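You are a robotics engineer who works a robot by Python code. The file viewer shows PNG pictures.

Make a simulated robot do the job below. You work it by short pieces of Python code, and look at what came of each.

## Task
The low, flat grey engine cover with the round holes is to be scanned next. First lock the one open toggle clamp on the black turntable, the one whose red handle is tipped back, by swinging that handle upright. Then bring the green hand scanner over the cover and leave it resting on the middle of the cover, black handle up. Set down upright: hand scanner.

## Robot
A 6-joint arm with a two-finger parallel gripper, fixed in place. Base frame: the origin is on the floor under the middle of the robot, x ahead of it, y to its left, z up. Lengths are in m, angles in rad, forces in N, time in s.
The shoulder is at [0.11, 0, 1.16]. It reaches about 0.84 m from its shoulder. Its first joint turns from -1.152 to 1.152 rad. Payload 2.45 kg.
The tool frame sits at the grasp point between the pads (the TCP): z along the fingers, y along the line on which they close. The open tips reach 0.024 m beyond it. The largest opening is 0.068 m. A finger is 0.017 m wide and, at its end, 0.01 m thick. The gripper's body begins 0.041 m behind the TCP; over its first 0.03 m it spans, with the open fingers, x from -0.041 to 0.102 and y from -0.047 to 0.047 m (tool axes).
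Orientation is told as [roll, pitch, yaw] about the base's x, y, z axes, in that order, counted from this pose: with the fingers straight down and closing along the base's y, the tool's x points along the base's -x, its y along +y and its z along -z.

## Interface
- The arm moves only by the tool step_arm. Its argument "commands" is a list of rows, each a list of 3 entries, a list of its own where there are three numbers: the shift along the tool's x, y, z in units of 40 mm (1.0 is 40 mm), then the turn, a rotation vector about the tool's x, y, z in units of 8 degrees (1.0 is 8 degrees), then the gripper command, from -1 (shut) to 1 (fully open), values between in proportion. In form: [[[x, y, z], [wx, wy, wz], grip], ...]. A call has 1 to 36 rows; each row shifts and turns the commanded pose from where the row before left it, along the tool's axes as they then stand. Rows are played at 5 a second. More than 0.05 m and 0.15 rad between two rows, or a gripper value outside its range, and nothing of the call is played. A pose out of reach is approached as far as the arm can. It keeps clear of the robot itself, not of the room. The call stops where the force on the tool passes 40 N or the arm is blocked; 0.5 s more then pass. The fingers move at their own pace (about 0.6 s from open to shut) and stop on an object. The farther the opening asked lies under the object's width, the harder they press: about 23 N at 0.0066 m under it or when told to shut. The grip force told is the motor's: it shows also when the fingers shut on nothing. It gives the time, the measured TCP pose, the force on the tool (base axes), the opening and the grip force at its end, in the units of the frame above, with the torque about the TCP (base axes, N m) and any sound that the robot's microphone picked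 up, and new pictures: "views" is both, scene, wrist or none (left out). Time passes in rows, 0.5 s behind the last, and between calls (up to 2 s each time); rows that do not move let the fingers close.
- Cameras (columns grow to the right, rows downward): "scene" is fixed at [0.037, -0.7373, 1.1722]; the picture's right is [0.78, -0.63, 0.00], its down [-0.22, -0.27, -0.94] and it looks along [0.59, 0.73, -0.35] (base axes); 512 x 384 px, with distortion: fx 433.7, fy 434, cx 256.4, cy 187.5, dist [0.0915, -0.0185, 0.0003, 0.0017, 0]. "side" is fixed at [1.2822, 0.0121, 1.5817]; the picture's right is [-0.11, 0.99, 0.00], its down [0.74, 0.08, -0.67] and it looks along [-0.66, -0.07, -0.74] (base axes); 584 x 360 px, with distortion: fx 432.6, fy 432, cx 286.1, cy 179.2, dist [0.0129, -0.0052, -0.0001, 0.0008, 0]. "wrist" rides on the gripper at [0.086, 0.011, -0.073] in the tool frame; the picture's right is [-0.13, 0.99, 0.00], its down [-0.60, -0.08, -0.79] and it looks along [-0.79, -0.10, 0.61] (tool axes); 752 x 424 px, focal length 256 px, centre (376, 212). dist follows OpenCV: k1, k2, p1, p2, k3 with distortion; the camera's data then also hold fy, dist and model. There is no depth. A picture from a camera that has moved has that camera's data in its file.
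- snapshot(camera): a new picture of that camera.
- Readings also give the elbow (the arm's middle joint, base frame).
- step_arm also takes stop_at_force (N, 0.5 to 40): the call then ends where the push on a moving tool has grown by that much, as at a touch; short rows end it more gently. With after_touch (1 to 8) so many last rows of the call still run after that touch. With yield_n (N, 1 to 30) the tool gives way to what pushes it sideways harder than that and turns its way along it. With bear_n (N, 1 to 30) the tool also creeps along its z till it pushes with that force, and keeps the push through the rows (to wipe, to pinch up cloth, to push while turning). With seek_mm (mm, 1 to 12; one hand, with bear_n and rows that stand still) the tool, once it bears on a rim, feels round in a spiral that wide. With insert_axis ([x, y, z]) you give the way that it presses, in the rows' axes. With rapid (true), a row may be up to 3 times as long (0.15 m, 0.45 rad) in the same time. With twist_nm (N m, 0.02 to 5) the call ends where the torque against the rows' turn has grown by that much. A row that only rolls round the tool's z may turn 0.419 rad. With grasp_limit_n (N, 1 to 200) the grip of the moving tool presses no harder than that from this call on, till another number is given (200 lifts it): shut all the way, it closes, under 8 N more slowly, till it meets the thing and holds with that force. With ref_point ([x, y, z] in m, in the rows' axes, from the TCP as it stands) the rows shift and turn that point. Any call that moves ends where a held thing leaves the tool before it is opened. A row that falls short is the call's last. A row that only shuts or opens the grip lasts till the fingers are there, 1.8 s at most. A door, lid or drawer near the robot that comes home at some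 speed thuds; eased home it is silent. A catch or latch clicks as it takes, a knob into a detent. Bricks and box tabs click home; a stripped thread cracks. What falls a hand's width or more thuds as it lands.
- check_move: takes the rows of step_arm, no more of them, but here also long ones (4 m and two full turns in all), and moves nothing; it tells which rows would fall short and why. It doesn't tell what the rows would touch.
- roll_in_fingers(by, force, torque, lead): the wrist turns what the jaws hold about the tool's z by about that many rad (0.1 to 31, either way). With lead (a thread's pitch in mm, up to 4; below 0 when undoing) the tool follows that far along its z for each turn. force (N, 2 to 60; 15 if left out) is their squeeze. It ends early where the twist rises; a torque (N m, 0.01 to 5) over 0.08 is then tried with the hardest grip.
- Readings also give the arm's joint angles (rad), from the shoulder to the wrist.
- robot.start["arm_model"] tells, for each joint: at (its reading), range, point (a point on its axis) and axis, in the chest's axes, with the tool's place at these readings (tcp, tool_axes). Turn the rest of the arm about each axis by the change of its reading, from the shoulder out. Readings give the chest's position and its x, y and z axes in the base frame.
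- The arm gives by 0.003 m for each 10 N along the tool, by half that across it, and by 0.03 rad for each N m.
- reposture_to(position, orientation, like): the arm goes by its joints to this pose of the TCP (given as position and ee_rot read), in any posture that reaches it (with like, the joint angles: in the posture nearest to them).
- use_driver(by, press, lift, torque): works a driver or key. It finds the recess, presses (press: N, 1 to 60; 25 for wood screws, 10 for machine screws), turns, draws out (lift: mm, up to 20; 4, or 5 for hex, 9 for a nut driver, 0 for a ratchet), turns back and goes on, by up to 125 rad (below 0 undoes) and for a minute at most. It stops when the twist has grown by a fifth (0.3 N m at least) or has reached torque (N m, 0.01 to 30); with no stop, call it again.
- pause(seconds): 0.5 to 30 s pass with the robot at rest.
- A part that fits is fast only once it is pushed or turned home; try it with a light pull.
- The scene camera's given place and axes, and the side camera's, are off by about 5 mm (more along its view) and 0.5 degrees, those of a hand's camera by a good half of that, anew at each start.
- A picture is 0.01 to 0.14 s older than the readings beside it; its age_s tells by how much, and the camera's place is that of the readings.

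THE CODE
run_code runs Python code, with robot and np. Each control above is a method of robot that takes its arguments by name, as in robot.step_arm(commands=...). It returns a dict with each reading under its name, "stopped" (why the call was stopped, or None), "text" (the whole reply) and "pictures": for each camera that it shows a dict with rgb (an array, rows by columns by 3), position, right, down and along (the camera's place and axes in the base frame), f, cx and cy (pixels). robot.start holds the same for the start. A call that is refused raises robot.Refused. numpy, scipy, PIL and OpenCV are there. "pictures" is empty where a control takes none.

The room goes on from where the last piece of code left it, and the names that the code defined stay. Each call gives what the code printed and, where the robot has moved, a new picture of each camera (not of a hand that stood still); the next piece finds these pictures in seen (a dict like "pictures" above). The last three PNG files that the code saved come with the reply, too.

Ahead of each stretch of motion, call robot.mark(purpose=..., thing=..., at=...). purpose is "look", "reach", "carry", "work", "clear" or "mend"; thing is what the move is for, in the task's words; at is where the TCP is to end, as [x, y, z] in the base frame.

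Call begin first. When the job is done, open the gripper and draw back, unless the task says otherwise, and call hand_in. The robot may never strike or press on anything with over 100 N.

Request:
begin()

```text
The code runs in /workdir/runs/start0.
clock: 0.0
position: [0.3045, 0.3061, 1.042]
ee_rot: [-0.002, 0.003, -0.002]
wrist_force: [-0.1, 0.2, 0.0]
moment: [0.02, -0.02, -0.01]
grip_width: 0.068
grasp_force: 0.0
joint angles: [-1.004, 0.281, 0.0, 2.136, 0.0, 0.726, 1.005]
elbow: [0.1732, 0.0974, 1.4556]
chest position: [0.1099, -0.0006, 1.1606]
chest axes: [[1.0, -0.0002, 0.0], [0.0002, 1.0, 0.0], [0.0, 0.0, 1.0]]
at 0 s; pictures: scene, wrist, side
```

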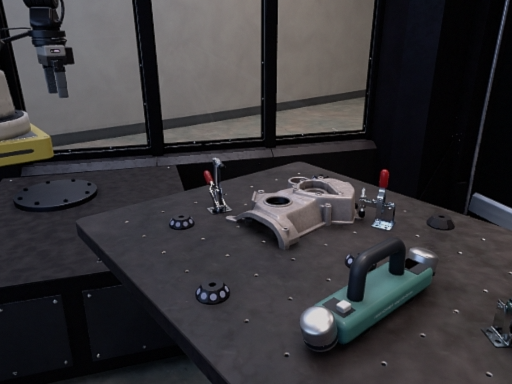

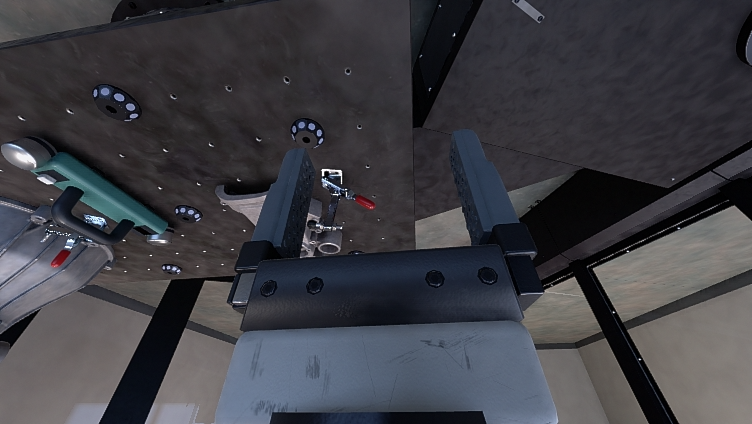

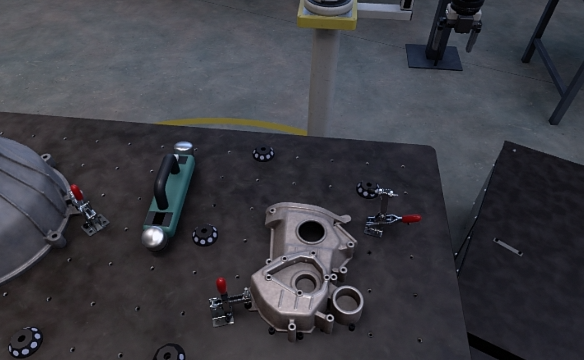

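```python
import cv2, json
from PIL import Image
S=robot.start
print(S.keys())
print(S['arm_model'])
for k,p in S['pictures'].items():
    print(k,{a:b for a,b in p.items() if a!='rgb'})
def crop(p,box,s,name):
    im=Image.fromarray(p['rgb'] if isinstance(p,dict) else p).crop(box)
    im=im.resize((im.width*s,im.height*s),Image.BICUBIC); im.save(name)
P=S['pictures']
crop(P['scene'],(170,140,410,260),5,'a.png')
crop(P['side'],(240,160,440,350),5,'b.png')
crop(P['wrist'],(270,140,400,270),7,'c.png')
```

```text
dict_keys(['stopped', 'text', 'clock', 'position', 'ee_rot', 'wrist_force', 'moment', 'grip_width', 'grasp_force', 'joint angles', 'elbow', 'chest position', 'chest axes', 'pictures', 'arm_model'])
{'at': [-1.00409, 0.28082, 0.0, 2.13681, 0.00017, 0.72571, 1.00444], 'range': [[-1.11701, 1.11701], [-0.31416, 2.70526], [0.0, 0.0], [0.03491, 2.56563], [-2.86234, 2.86234], [-2.00713, 2.00713], [-3.00197, 3.00197]], 'point': [[0.0, 0.0, -0.118], [0.0, 0.0, 0.0], [0.0141, 0.0222, 0.0913], [0.0619, 0.0973, 0.2964], [0.1125, 0.1768, 0.2331], [0.1955, 0.3072, 0.0583], [0.1954, 0.3071, -0.0077]], 'axis': [[0.0, 0.0, -1.0], [-0.8436, 0.5369, 0.0], [0.0, 0.0, 0.0], [-0.8436, 0.5369, 0.0], [0.3556, 0.5587, -0.7493], [-0.8436, 0.537, 0.0001], [-0.0011, -0.0015, -1.0]], 'slides': [False, False, False, False, False, False, False], 'tcp': [0.1953, 0.3069, -0.1187], 'tool_axes': [[-1.0, 0.0006, 0.0011], [0.0005, 1.0, -0.0015], [-0.0011, -0.0015, -1.0]]}
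scene {'position': array([ 0.037 , -0.7373,  1.1722]), 'right': array([ 0.7795, -0.6264,  0.    ]), 'down': array([-0.2208, -0.2747, -0.9358]), 'along': array([ 0.5862,  0.7295, -0.3525]), 'f': 433.7, 'cx': 256.4, 'cy': 187.5, 'fy': 434.0, 'dist': array([ 0.0915, -0.0185,  0.0003,  0.0017,  0.    ]), 'model': 'radial', 'age_s': 0.115}
wrist {'position': array([0.2204, 0.3172, 1.115 ]), 'right': array([ 0.1322,  0.9912, -0.0024]), 'down': array([ 0.604 , -0.0786,  0.7931]), 'along': array([ 0.786 , -0.1064, -0.6091]), 'f': 255.6, 'cx': 376.0, 'cy': 212.0, 'age_s': 0.116}
side {'position': array([1.2822, 0.0121, 1.5817]), 'right': array([-0.1096,  0.994 ,  0.    ]), 'down': array([ 0.7391,  0.0815, -0.6687]), 'along': array([-0.6646, -0.0733, -0.7436]), 'f': 432.6, 'cx': 286.1, 'cy': 179.2, 'fy': 432.0, 'dist': array([ 0.0129, -0.0052, -0.0001,  0.0008,  0.    ]), 'model': 'radial', 'age_s': 0.106}
at 0 s; pictures: a.png, b.png, c.png
```

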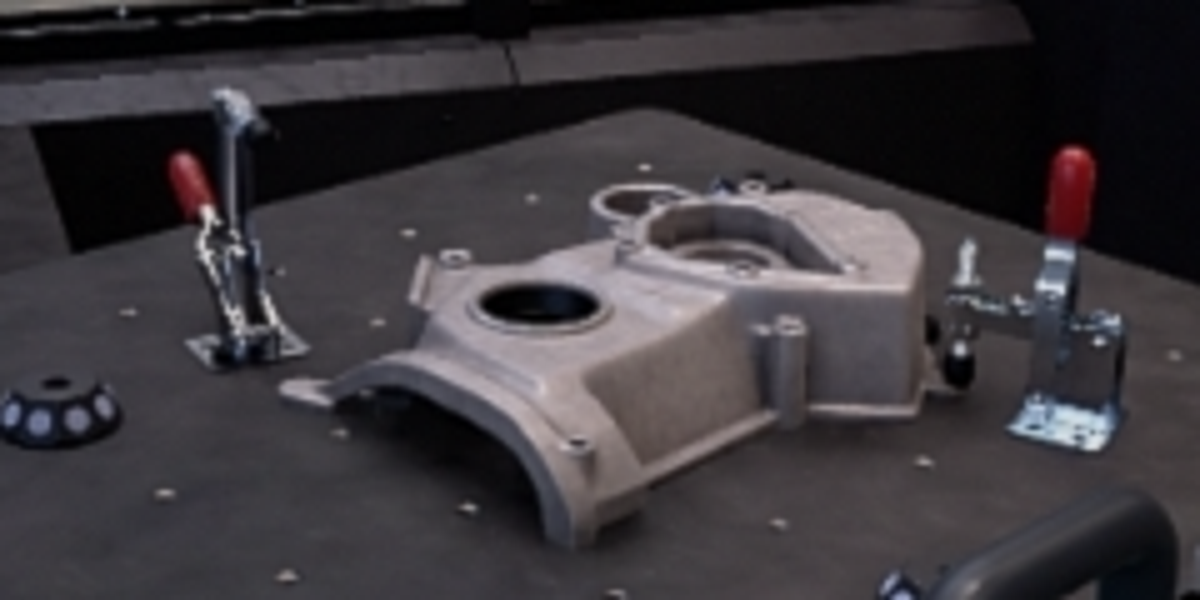

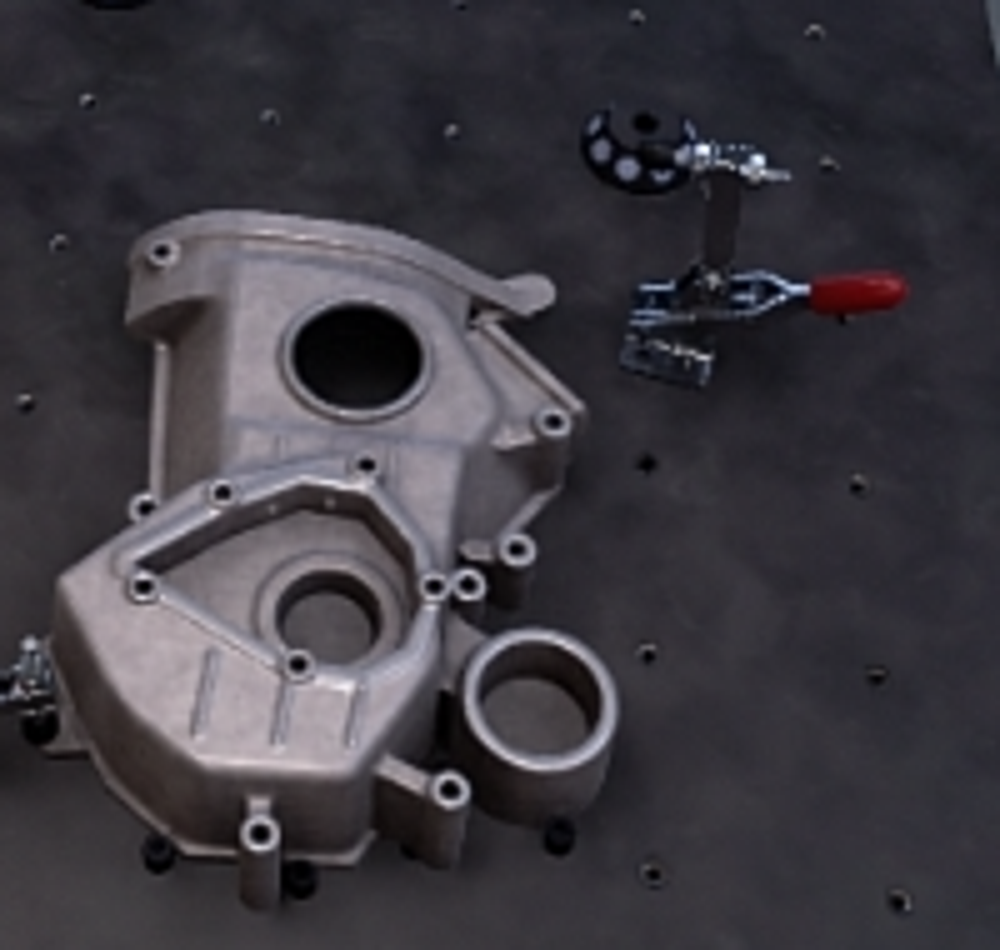

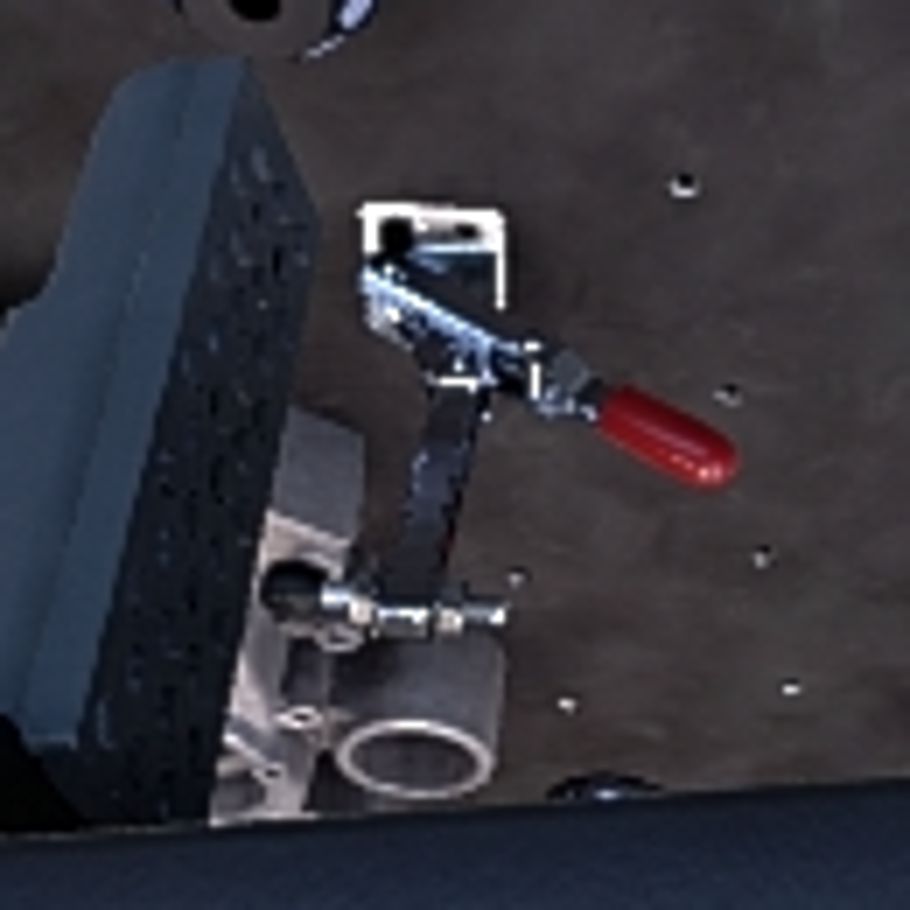

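```python
from scipy.spatial.transform import Rotation as Rot
from scipy.optimize import least_squares
from PIL import ImageDraw
np.set_printoptions(precision=4,suppress=True)
def K(p): return np.array([[p['f'],0,p['cx']],[0,p.get('fy',p['f']),p['cy']],[0,0,1.]])
def RM(p):
    R=np.array([p['right'],p['down'],p['along']]); u,_,v=np.linalg.svd(R); return u@v
def ray(p,uv):
    x=cv2.undistortPoints(np.array([[uv]],float),K(p),np.array(p.get('dist',np.zeros(5)),float))[0,0]
    d=RM(p).T@np.array([x[0],x[1],1]); return np.array(p['position']),d/np.linalg.norm(d)
def proj(p,X):
    X=np.atleast_2d(X).astype(float); c=(X-p['position'])@RM(p).T
    return cv2.projectPoints(c,np.zeros(3),np.zeros(3),K(p),np.array(p.get('dist',np.zeros(5)),float))[0][:,0].squeeze()
def tri(*obs):
    A=np.zeros((3,3));b=np.zeros(3)
    for p,uv in obs:
        o,d=ray(p,uv);M=np.eye(3)-np.outer(d,d);A+=M;b+=M@o
    X=np.linalg.solve(A,b)
    return X,[np.round(proj(p,X)-uv,1).tolist() for p,uv in obs]
def onz(p,uv,z):
    o,d=ray(p,uv);return o+d*(z-o[2])/d[2]
def avg(cam,n=6):
    ps=[robot.snapshot(camera=cam)['pictures'][cam] for _ in range(n)]
    q=dict(ps[-1]); q['rgb']=np.mean([p['rgb'] for p in ps],0).round().astype(np.uint8); return q
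def zoom(p,box,s,name,gam=0.7,grid=10,pts=None):
    rgb=(255*(p['rgb']/255.)**gam).astype(np.uint8)
    im=Image.fromarray(rgb).crop(box); im=im.resize((im.width*s,im.height*s),Image.BICUBIC)
    d=ImageDraw.Draw(im)
    if grid:
        for x in range((box[0]//grid+1)*grid,box[2],grid):
            X=(x-box[0]+.5)*s; d.line([X,0,X,8],fill='yellow'); d.text((X-8,9),str(x),fill='yellow')
        for y in range((box[1]//grid+1)*grid,box[3],grid):
            Y=(y-box[1]+.5)*s; d.line([0,Y,8,Y],fill='yellow'); d.text((10,Y-5),str(y),fill='yellow')
    if pts is not None:
        for u,v in np.atleast_2d(proj(p,pts)):
            X=(u-box[0]+.5)*s;Y=(v-box[1]+.5)*s; d.ellipse([X-2,Y-2,X+2,Y+2],fill='lime')
    im.save(name)
def uz(box,s,X,Y): return (box[0]+X/s-.5, box[1]+Y/s-.5)
A0={c:avg(c) for c in ['scene','side','wrist']}
sc,sd,wr=A0['scene'],A0['side'],A0['wrist']
a=lambda X,Y:uz((170,140),5,X,Y); b=lambda X,Y:uz((240,160),5,X,Y); c=lambda X,Y:uz((270,140),7,X,Y)
print('tip',tri((sc,a(180,153)),(sd,b(906,288)),(wr,c(735,472))))
print('red base',tri((sc,a(203,213)),(sd,b(810,294)),(wr,c(608,408))))
print('ring',tri((sc,a(645,198)),(sd,b(541,698)),(wr,c(416,758))))
print('hole',tri((sc,a(540,303)),(sd,b(357,357))))
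print('closed tip',tri((sc,a(1074,146)),(sd,(221.5,279))))
zoom(sc,(190,145,250,225),12,'a.png')
zoom(sd,(345,175,430,245),12,'b.png')
zoom(wr,(300,160,385,240),12,'c.png')
```

```text
tip (array([0.6474, 0.2558, 0.7804]), [[-1.1, 2.8], [0.6, -0.5], [-0.2, 3.8]])
red base (array([0.6376, 0.2175, 0.758 ]), [[-0.9, 2.8], [0.7, -0.7], [-0.0, 3.5]])
ring (array([0.8558, 0.0938, 0.7514]), [[-0.7, 3.0], [0.4, -0.7], [0.2, 3.0]])
hole (array([0.7025, 0.0062, 0.7631]), [[0.3, 0.2], [0.3, -0.2]])
closed tip (array([ 0.8927, -0.1552,  0.8475]), [[-0.7, -0.1], [-0.8, 0.4]])
at 0 s; pictures: a.png, b.png, c.png
```

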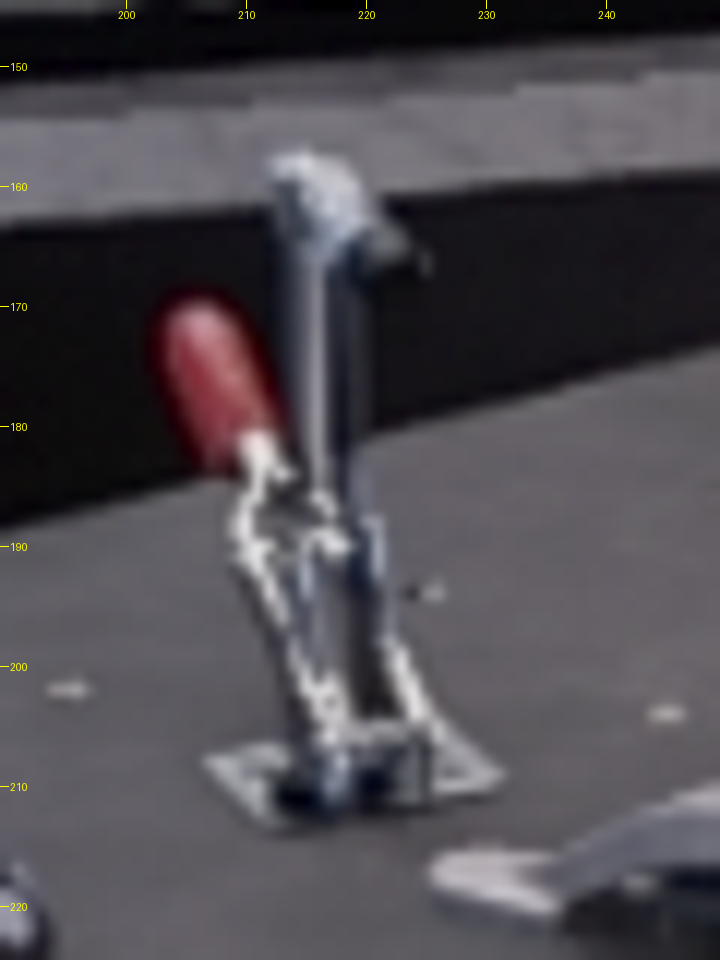

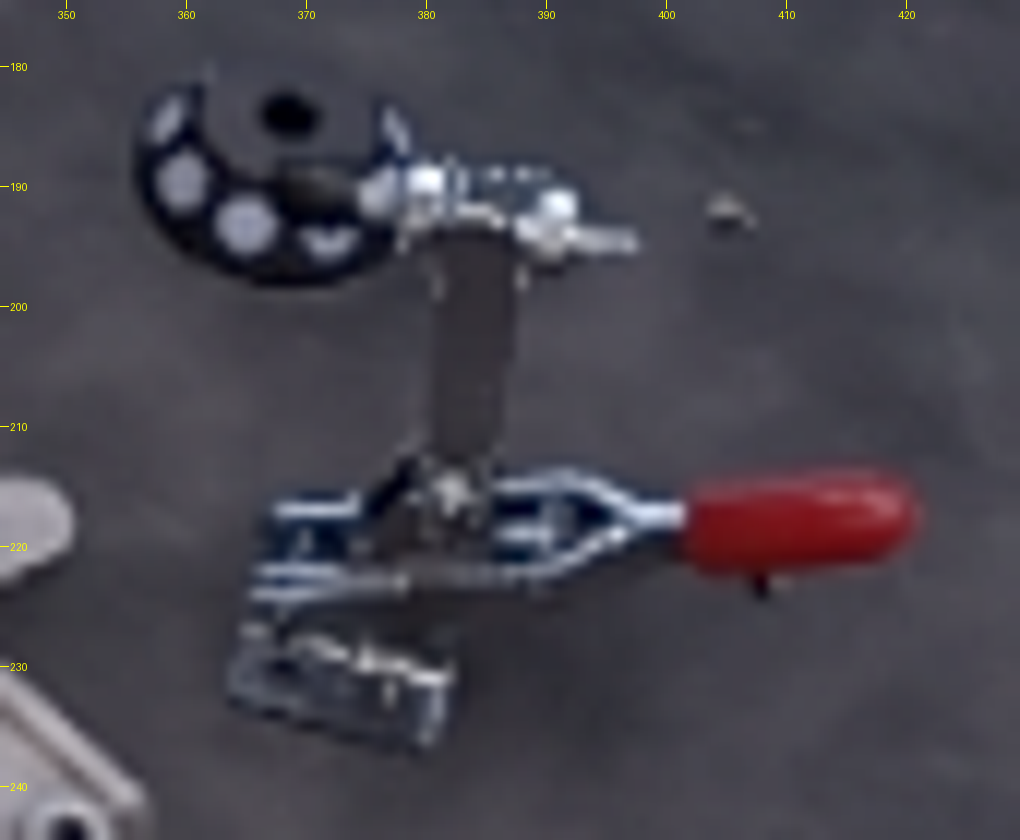

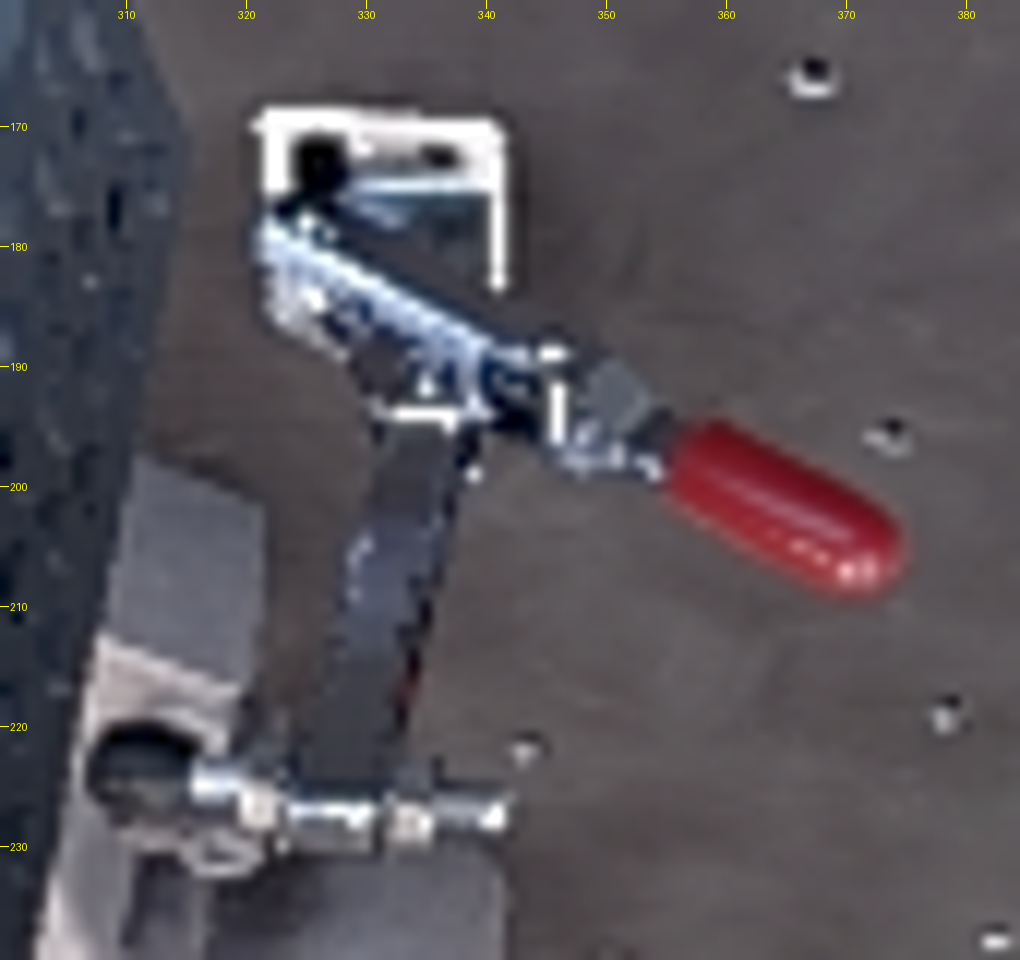

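```python
zoom(sc,(60,140,512,384),3,'a.png',grid=20)
zoom(sd,(0,100,480,360),3,'b.png',grid=20)
zoom(wr,(0,0,440,310),3,'c.png',grid=20)
```

```text
at 0 s; pictures: a.png, b.png, c.png
```

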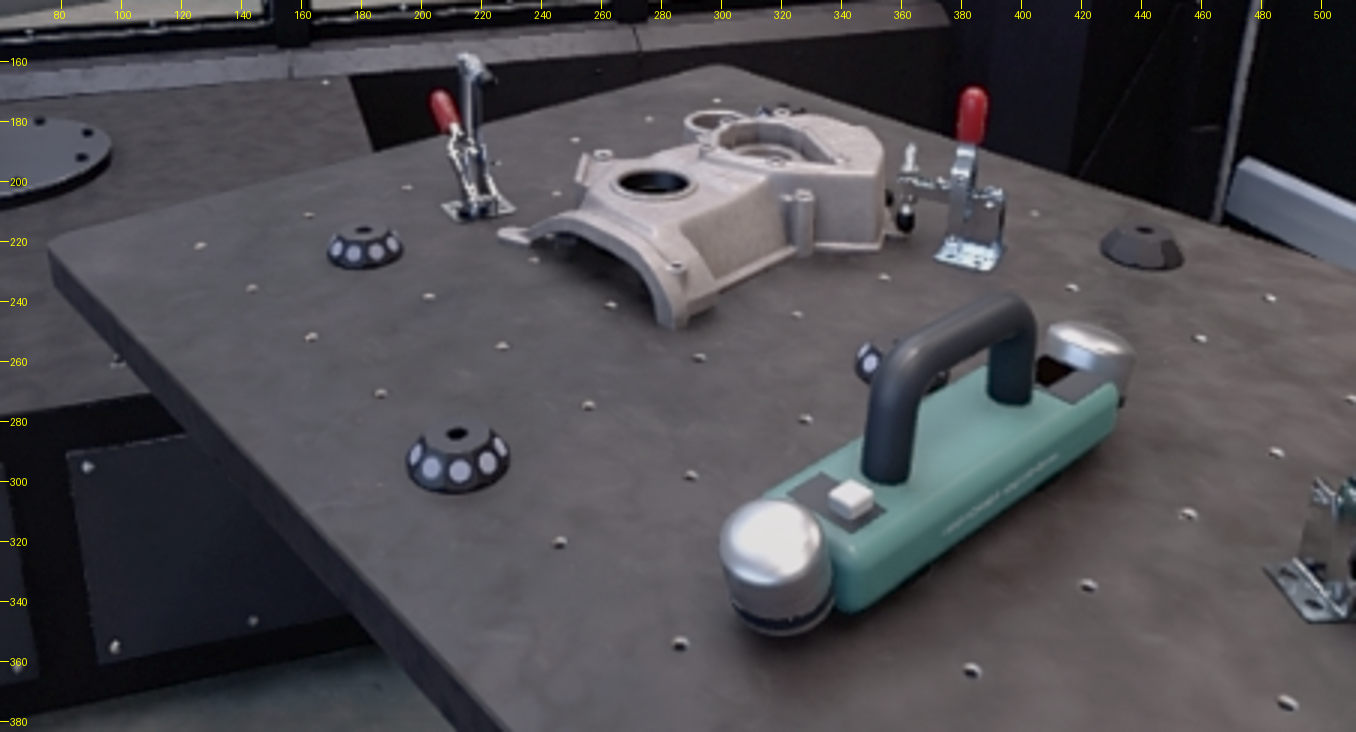

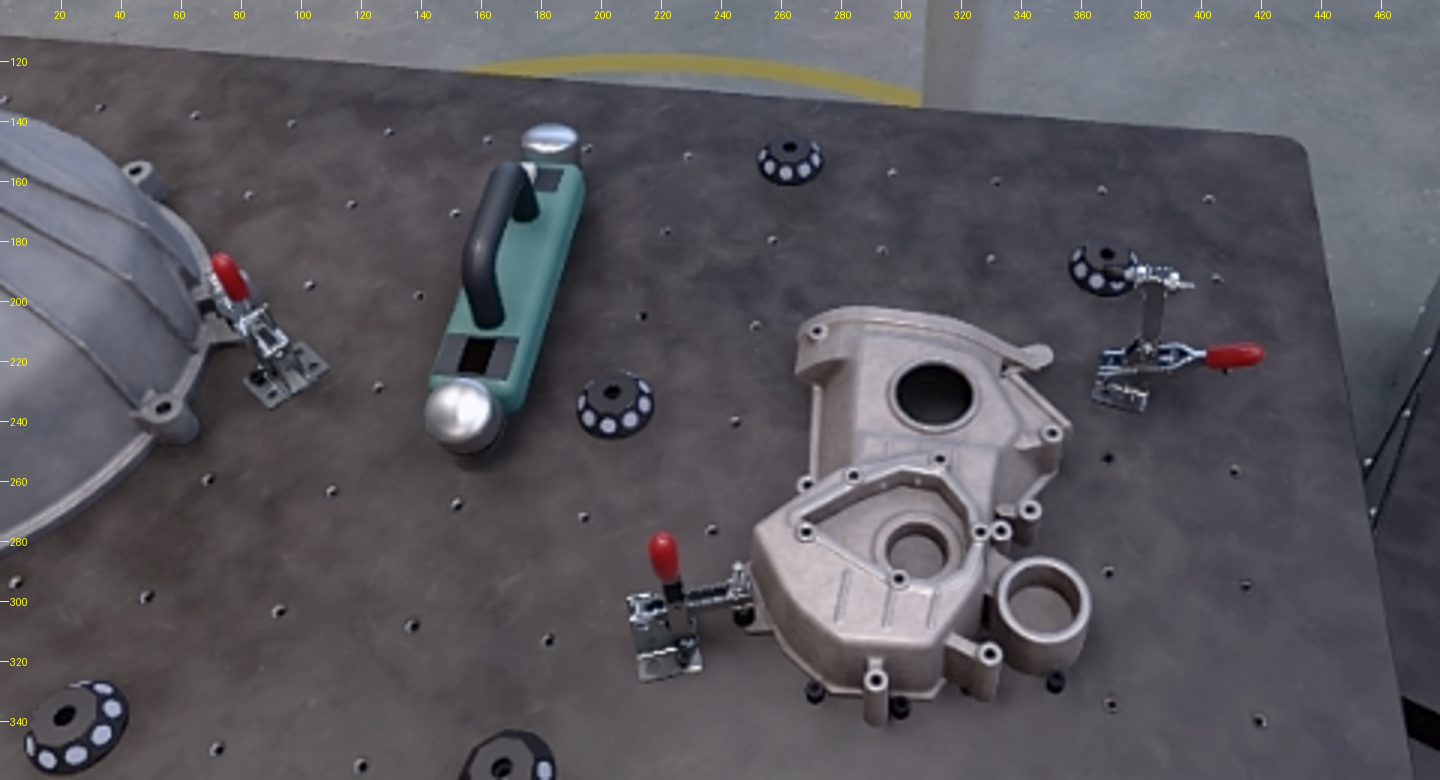

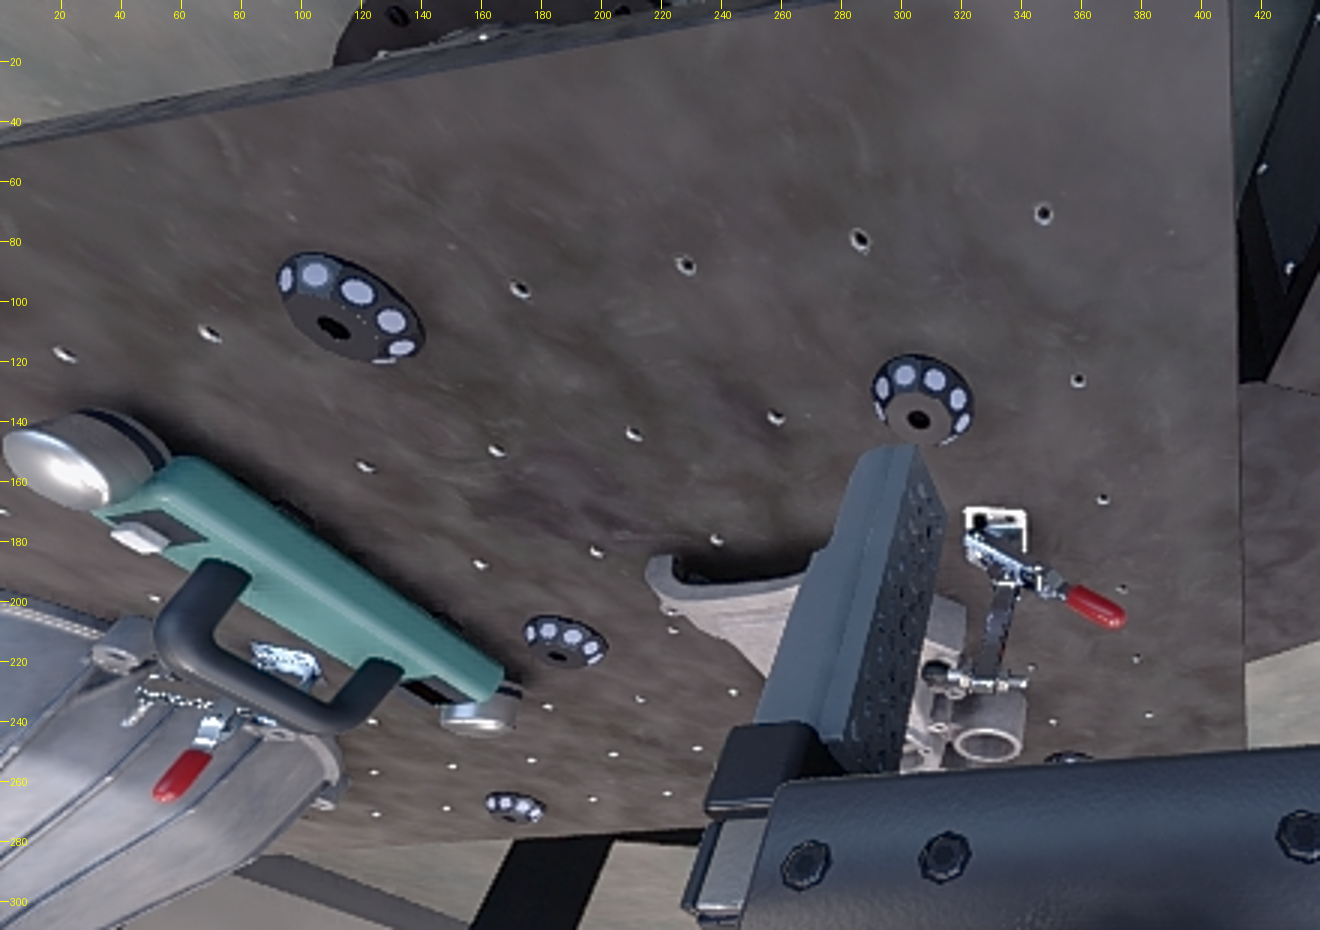

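```python
a=lambda X,Y:uz((60,140),3,X,Y); b=lambda X,Y:uz((0,100),3,X,Y); c=lambda X,Y:uz((0,0),3,X,Y)
Hs=[a(*q) for q in [(200,245),(252,288),(311,337),(381,393),(560,542),(680,643),(309,214),(429,296),(502,346),(588,405),(691,475),(972,670),(407,187),(535,260),(611,305),(699,357),(805,418),(1088,586),(1288,703),(557,193),(797,314),(1188,514),(575,139),(884,277),(1276,453),(649,119),(717,100),(1072,287),(1200,338),(1035,213),(1270,298)]]
Hd=[b(*q) for q in [(1209,199),(1102,190),(997,181),(892,172),(688,156),(588,148),(487,140),(389,132),(292,124),(196,115),(100,107),(1217,278),(991,259),(882,250),(773,240),(667,231),(455,213),(351,204),(249,195),(755,326),(643,316),(419,295),(310,285),(379,387),(735,421),(1108,458),(1235,470),(208,479),(333,491),(457,504),(584,517),(712,530),(1108,572),(1246,585),(147,597),(279,611),(412,625),(548,640),(1112,704),(1260,720),(218,749),(362,766)]]
Hw=[c(*q) for q in [(1044,213),(861,239),(686,264),(520,289),(209,333),(64,354),(1078,380),(776,417),(634,433),(497,450),(365,466),(1103,498),(716,539),(597,551),(480,564),(1122,588),(1137,657),(1149,714),(1053,720),(733,691),(641,698),(548,706),(697,747),(613,753),(532,759),(452,765),(374,771)]]
for p,H in [(sc,Hs),(sd,Hd),(wr,Hw)]:
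    print(np.array([onz(p,h,0.70)[:2] for h in H]).round(3).tolist())
print(tri((sc,a(457,433)),(sd,b(789,147)),(wr,c(333,327))))
print(tri((sc,a(363,230)),(sd,b(1107,254)),(wr,c(918,420))))
```

```text
[[0.412, 0.258], [0.411, 0.156], [0.41, 0.055], [0.41, -0.045], [0.409, -0.247], [0.408, -0.347], [0.513, 0.26], [0.512, 0.056], [0.511, -0.045], [0.51, -0.146], [0.51, -0.246], [0.509, -0.449], [0.615, 0.259], [0.615, 0.056], [0.613, -0.045], [0.612, -0.146], [0.612, -0.246], [0.61, -0.449], [0.61, -0.55], [0.716, 0.158], [0.715, -0.145], [0.711, -0.449], [0.819, 0.262], [0.816, -0.145], [0.813, -0.45], [0.92, 0.26], [1.022, 0.26], [0.918, -0.247], [0.917, -0.348], [1.022, -0.145], [1.019, -0.348]]
[[0.408, 0.245], [0.407, 0.146], [0.406, 0.047], [0.405, -0.054], [0.405, -0.252], [0.404, -0.351], [0.404, -0.453], [0.404, -0.552], [0.403, -0.651], [0.401, -0.751], [0.4, -0.852], [0.506, 0.246], [0.505, 0.045], [0.505, -0.053], [0.504, -0.153], [0.504, -0.252], [0.503, -0.453], [0.502, -0.553], [0.502, -0.652], [0.604, -0.154], [0.604, -0.252], [0.602, -0.453], [0.602, -0.552], [0.702, -0.452], [0.703, -0.154], [0.705, 0.146], [0.705, 0.245], [0.801, -0.554], [0.801, -0.453], [0.802, -0.353], [0.802, -0.253], [0.802, -0.154], [0.804, 0.144], [0.804, 0.245], [0.901, -0.554], [0.901, -0.454], [0.901, -0.354], [0.902, -0.254], [0.904, 0.145], [0.904, 0.245], [1.001, -0.454], [1.002, -0.353]]
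[[0.393, 0.249], [0.394, 0.149], [0.394, 0.049], [0.395, -0.051], [0.395, -0.253], [0.395, -0.354], [0.493, 0.248], [0.494, 0.049], [0.494, -0.051], [0.495, -0.152], [0.495, -0.253], [0.59, 0.248], [0.593, -0.052], [0.593, -0.151], [0.595, -0.253], [0.689, 0.247], [0.786, 0.248], [0.886, 0.248], [0.885, 0.148], [0.791, -0.152], [0.791, -0.249], [0.793, -0.352], [0.89, -0.251], [0.89, -0.351], [0.891, -0.451], [0.893, -0.552], [0.894, -0.654]]
(array([ 0.3987, -0.1528,  0.7215]), [[-1.4, 2.9], [0.2, -1.1], [3.0, 3.9]])
(array([0.5026, 0.1466, 0.7203]), [[-1.1, 2.5], [0.2, -0.9], [0.9, 3.8]])
at 0 s; pictures: none, as the robot has not moved
```

```python
def corr(p,e):
    q=dict(p); R=RM(p); q['position']=np.array(p['position'])+R.T@e[:3]
    R2=Rot.from_rotvec(e[3:]).as_matrix()@R
    q['right'],q['down'],q['along']=R2; return q
def idx(p,H): return np.round((np.array([onz(p,h,0.70)[:2] for h in H])-[0.402,0.048])/0.1)
OBS=[(0,sc,np.array(Hs),idx(sc,Hs)),(1,sd,np.array(Hd),idx(sd,Hd)),(2,wr,np.array(Hw),idx(wr,Hw))]
a5=lambda X,Y:uz((170,140),5,X,Y); b5=lambda X,Y:uz((240,160),5,X,Y); c7=lambda X,Y:uz((270,140),7,X,Y)
TIE=[[(0,sc,a(457,433)),(1,sd,b(789,147)),(2,wr,c(333,327))],[(0,sc,a(363,230)),(1,sd,b(1107,254)),(2,wr,c(918,420))],
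 [(0,sc,a5(645,198)),(1,sd,b5(541,698)),(2,wr,c7(416,758))],[(1,sd,b(612,392)),(2,wr,c(558,656))]]
def gridpt(g,I):
    cs,sn=np.cos(g[3]),np.sin(g[3]); I=np.atleast_2d(I)*0.1
    return np.c_[g[0]+cs*I[:,0]-sn*I[:,1],g[1]+sn*I[:,0]+cs*I[:,1],np.full(len(I),g[2])]
def BA():
    def res(x):
        E=x[:18].reshape(3,6);g=x[18:22];r=[]
        for k,p,H,I in OBS: r+=list(((proj(corr(p,E[k]),gridpt(g,I))-H)/0.5).ravel())
        for t in TIE:
            ob=[(corr(p,E[k]),uv) for k,p,uv in t]; X=tri(*ob)[0]
            for p,uv in ob: r+=list((proj(p,X)-uv)/0.5)
        for k,s in enumerate([1,1,.55]): r+=list(E[k]/(s*np.array([.003,.003,.006,.006,.006,.006])))
        return np.array(r)
    o=least_squares(res,np.r_[np.zeros(18),.402,.048,.70,0],x_scale=.01,loss='soft_l1')
    return o.x[:18].reshape(3,6),o.x[18:],o
E,G,o=BA(); print(E,G,np.std(o.fun),np.sqrt(np.diag(np.linalg.inv(o.jac.T@o.jac)))[18:])
sc1,sd1,wr1=[corr(p,e) for p,e in zip((sc,sd,wr),E)]
print('tip',tri((sc1,(205.5,170.5)),(sd1,(421,217)),(wr1,(374.3,207))))
print('red base',tri((sc1,(209.3,181)),(sd1,(401.5,218.5)),(wr1,(356.5,198))))
print('spindle end',tri((sd1,(397.5,194.6)),(wr1,(341.7,227.3))))
print('pad',tri((sc1,(222.5,165.5)),(sd1,(367.5,189.5)),(wr1,(307,223.5))))
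for p,uv in [(wr1,(321.3,168.5)),(wr1,(341.5,169.5)),(sd1,(363.3,233)),(sd1,(381,236.7)),(sc1,(206.5,208)),(sc1,(212,213.5)),(sc1,(231.5,209.5))]: print(onz(p,uv,G[2]+.002))
print('closed tip',tri((sc1,a5(1074,146)),(sd1,(221,278.5))))
zoom(sc,(345,160,410,240),12,'a.png')
zoom(sd,(195,270,265,335),12,'b.png')
zoom(sd,(55,175,120,245),12,'c.png')
```

```text
[[-0.0024  0.0047 -0.0002  0.0039  0.0046 -0.0022]
 [ 0.0011  0.0002  0.0011 -0.0022 -0.0022  0.0028]
 [-0.0004  0.0014  0.0003  0.0043 -0.0056 -0.0067]] [ 0.3988  0.0502  0.6972 -0.0018] 0.4308364289951238 [0.0022 0.0016 0.0023 0.0026]
tip (array([0.6433, 0.2591, 0.7783]), [[-0.1, -0.1], [-0.1, 0.2], [-0.0, -0.1]])
red base (array([0.6334, 0.2216, 0.7575]), [[0.7, 0.6], [0.8, -0.8], [-0.1, 0.1]])
spindle end (array([0.6289, 0.196 , 0.834 ]), [[-0.0, -0.0], [0.0, 0.0]])
pad (array([0.6153, 0.1298, 0.8291]), [[0.1, 0.7], [-0.0, -0.5], [0.4, 0.6]])
[0.5914 0.1489 0.6992]
[0.6004 0.1921 0.6992]
[0.6462 0.1375 0.6992]
[0.6524 0.1805 0.6992]
[0.5981 0.1888 0.6992]
[0.5899 0.1491 0.6992]
[0.6447 0.1379 0.6992]
closed tip (array([ 0.8844, -0.1543,  0.8388]), [[-0.4, -0.1], [-0.4, 0.2]])
at 0 s; pictures: a.png, b.png, c.png
```

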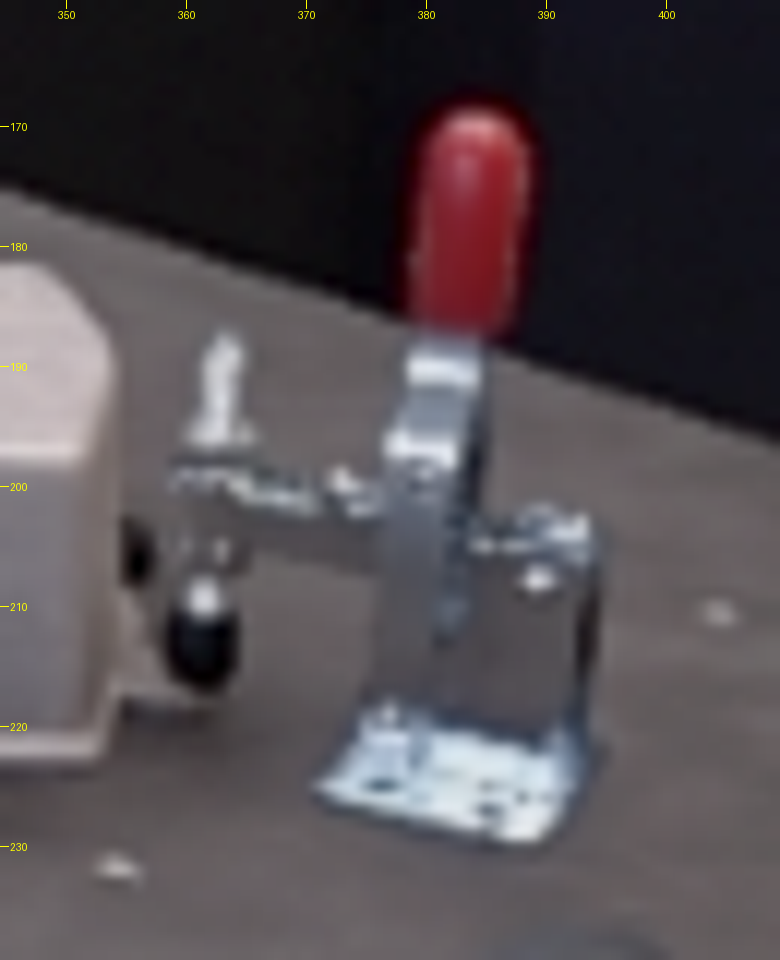

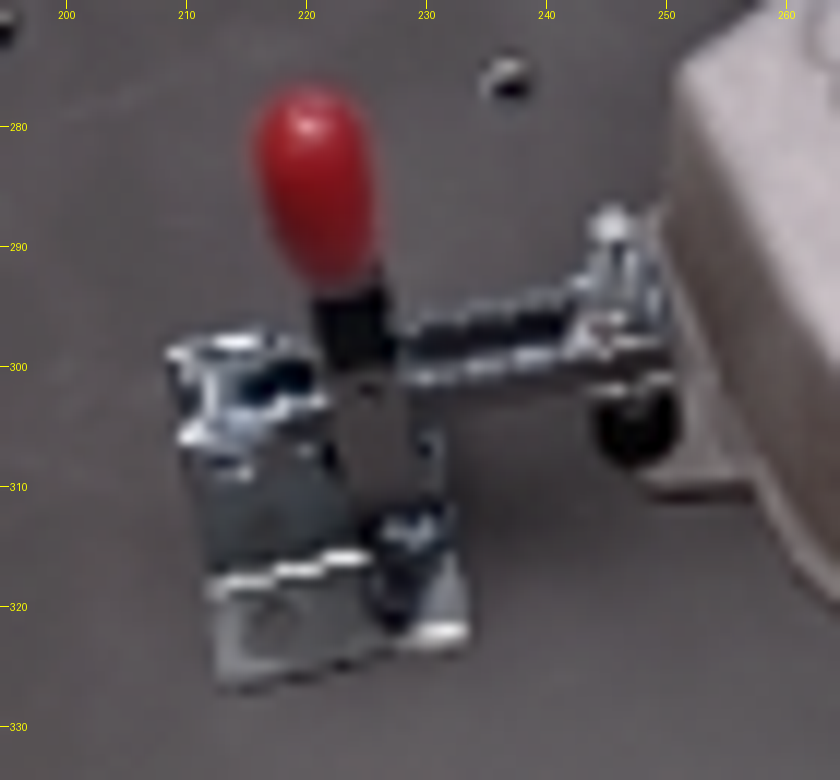

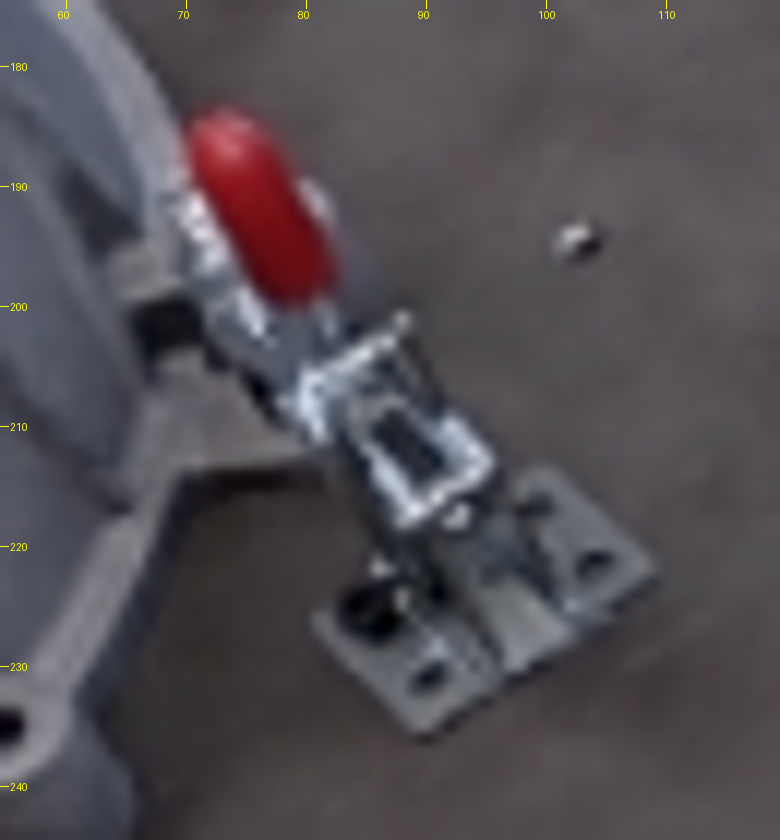

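```python
zoom(sc,(290,230,450,360),8,'a.png')
zoom(sd,(130,135,210,260),8,'b.png')
zoom(wr,(0,130,185,255),7,'c.png')
```

```text
at 0 s; pictures: a.png, b.png, c.png
```

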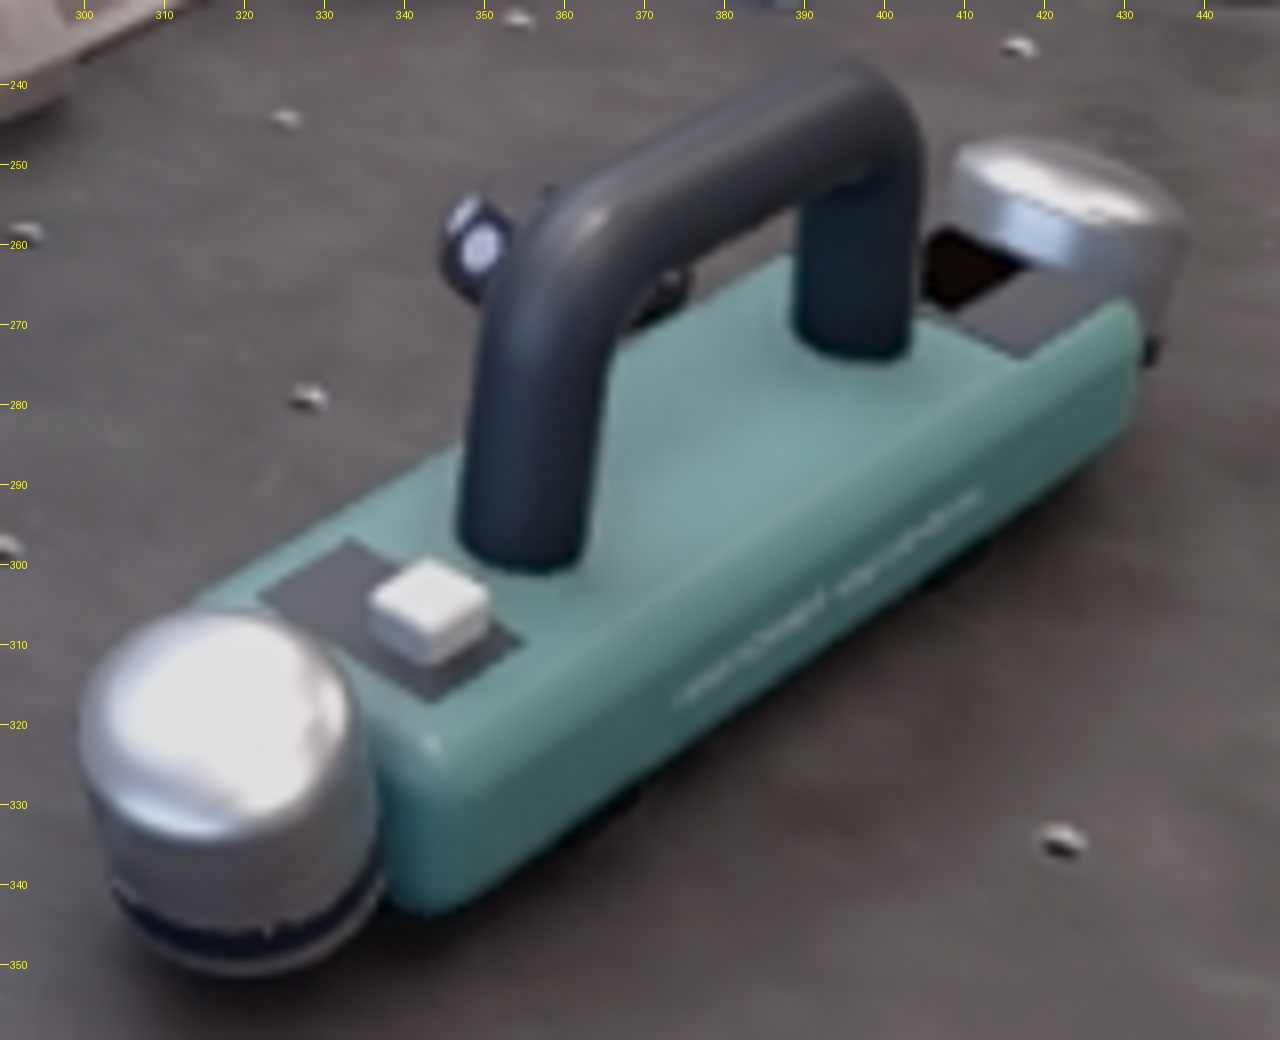

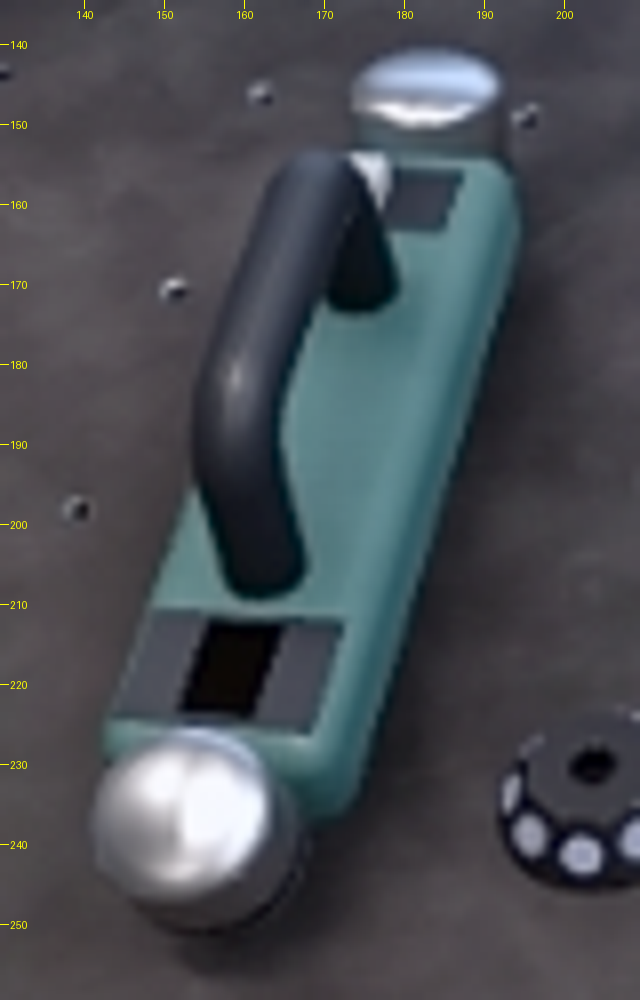

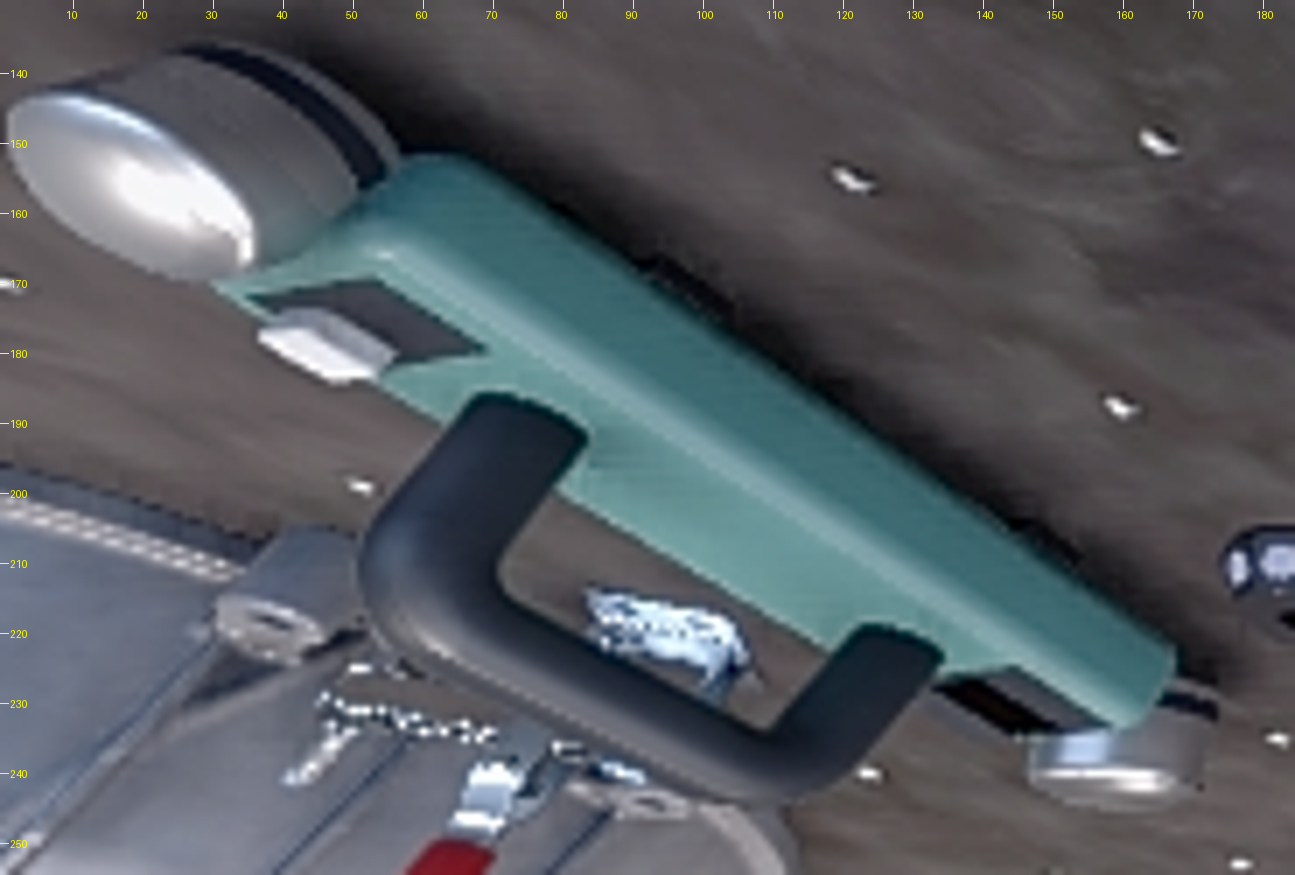

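```python
zoom(sc,(220,165,370,255),9,'d.png',gam=1)
zoom(sd,(240,195,370,345),8,'e.png',gam=1)
```

```text
at 0 s; pictures: d.png, e.png
```

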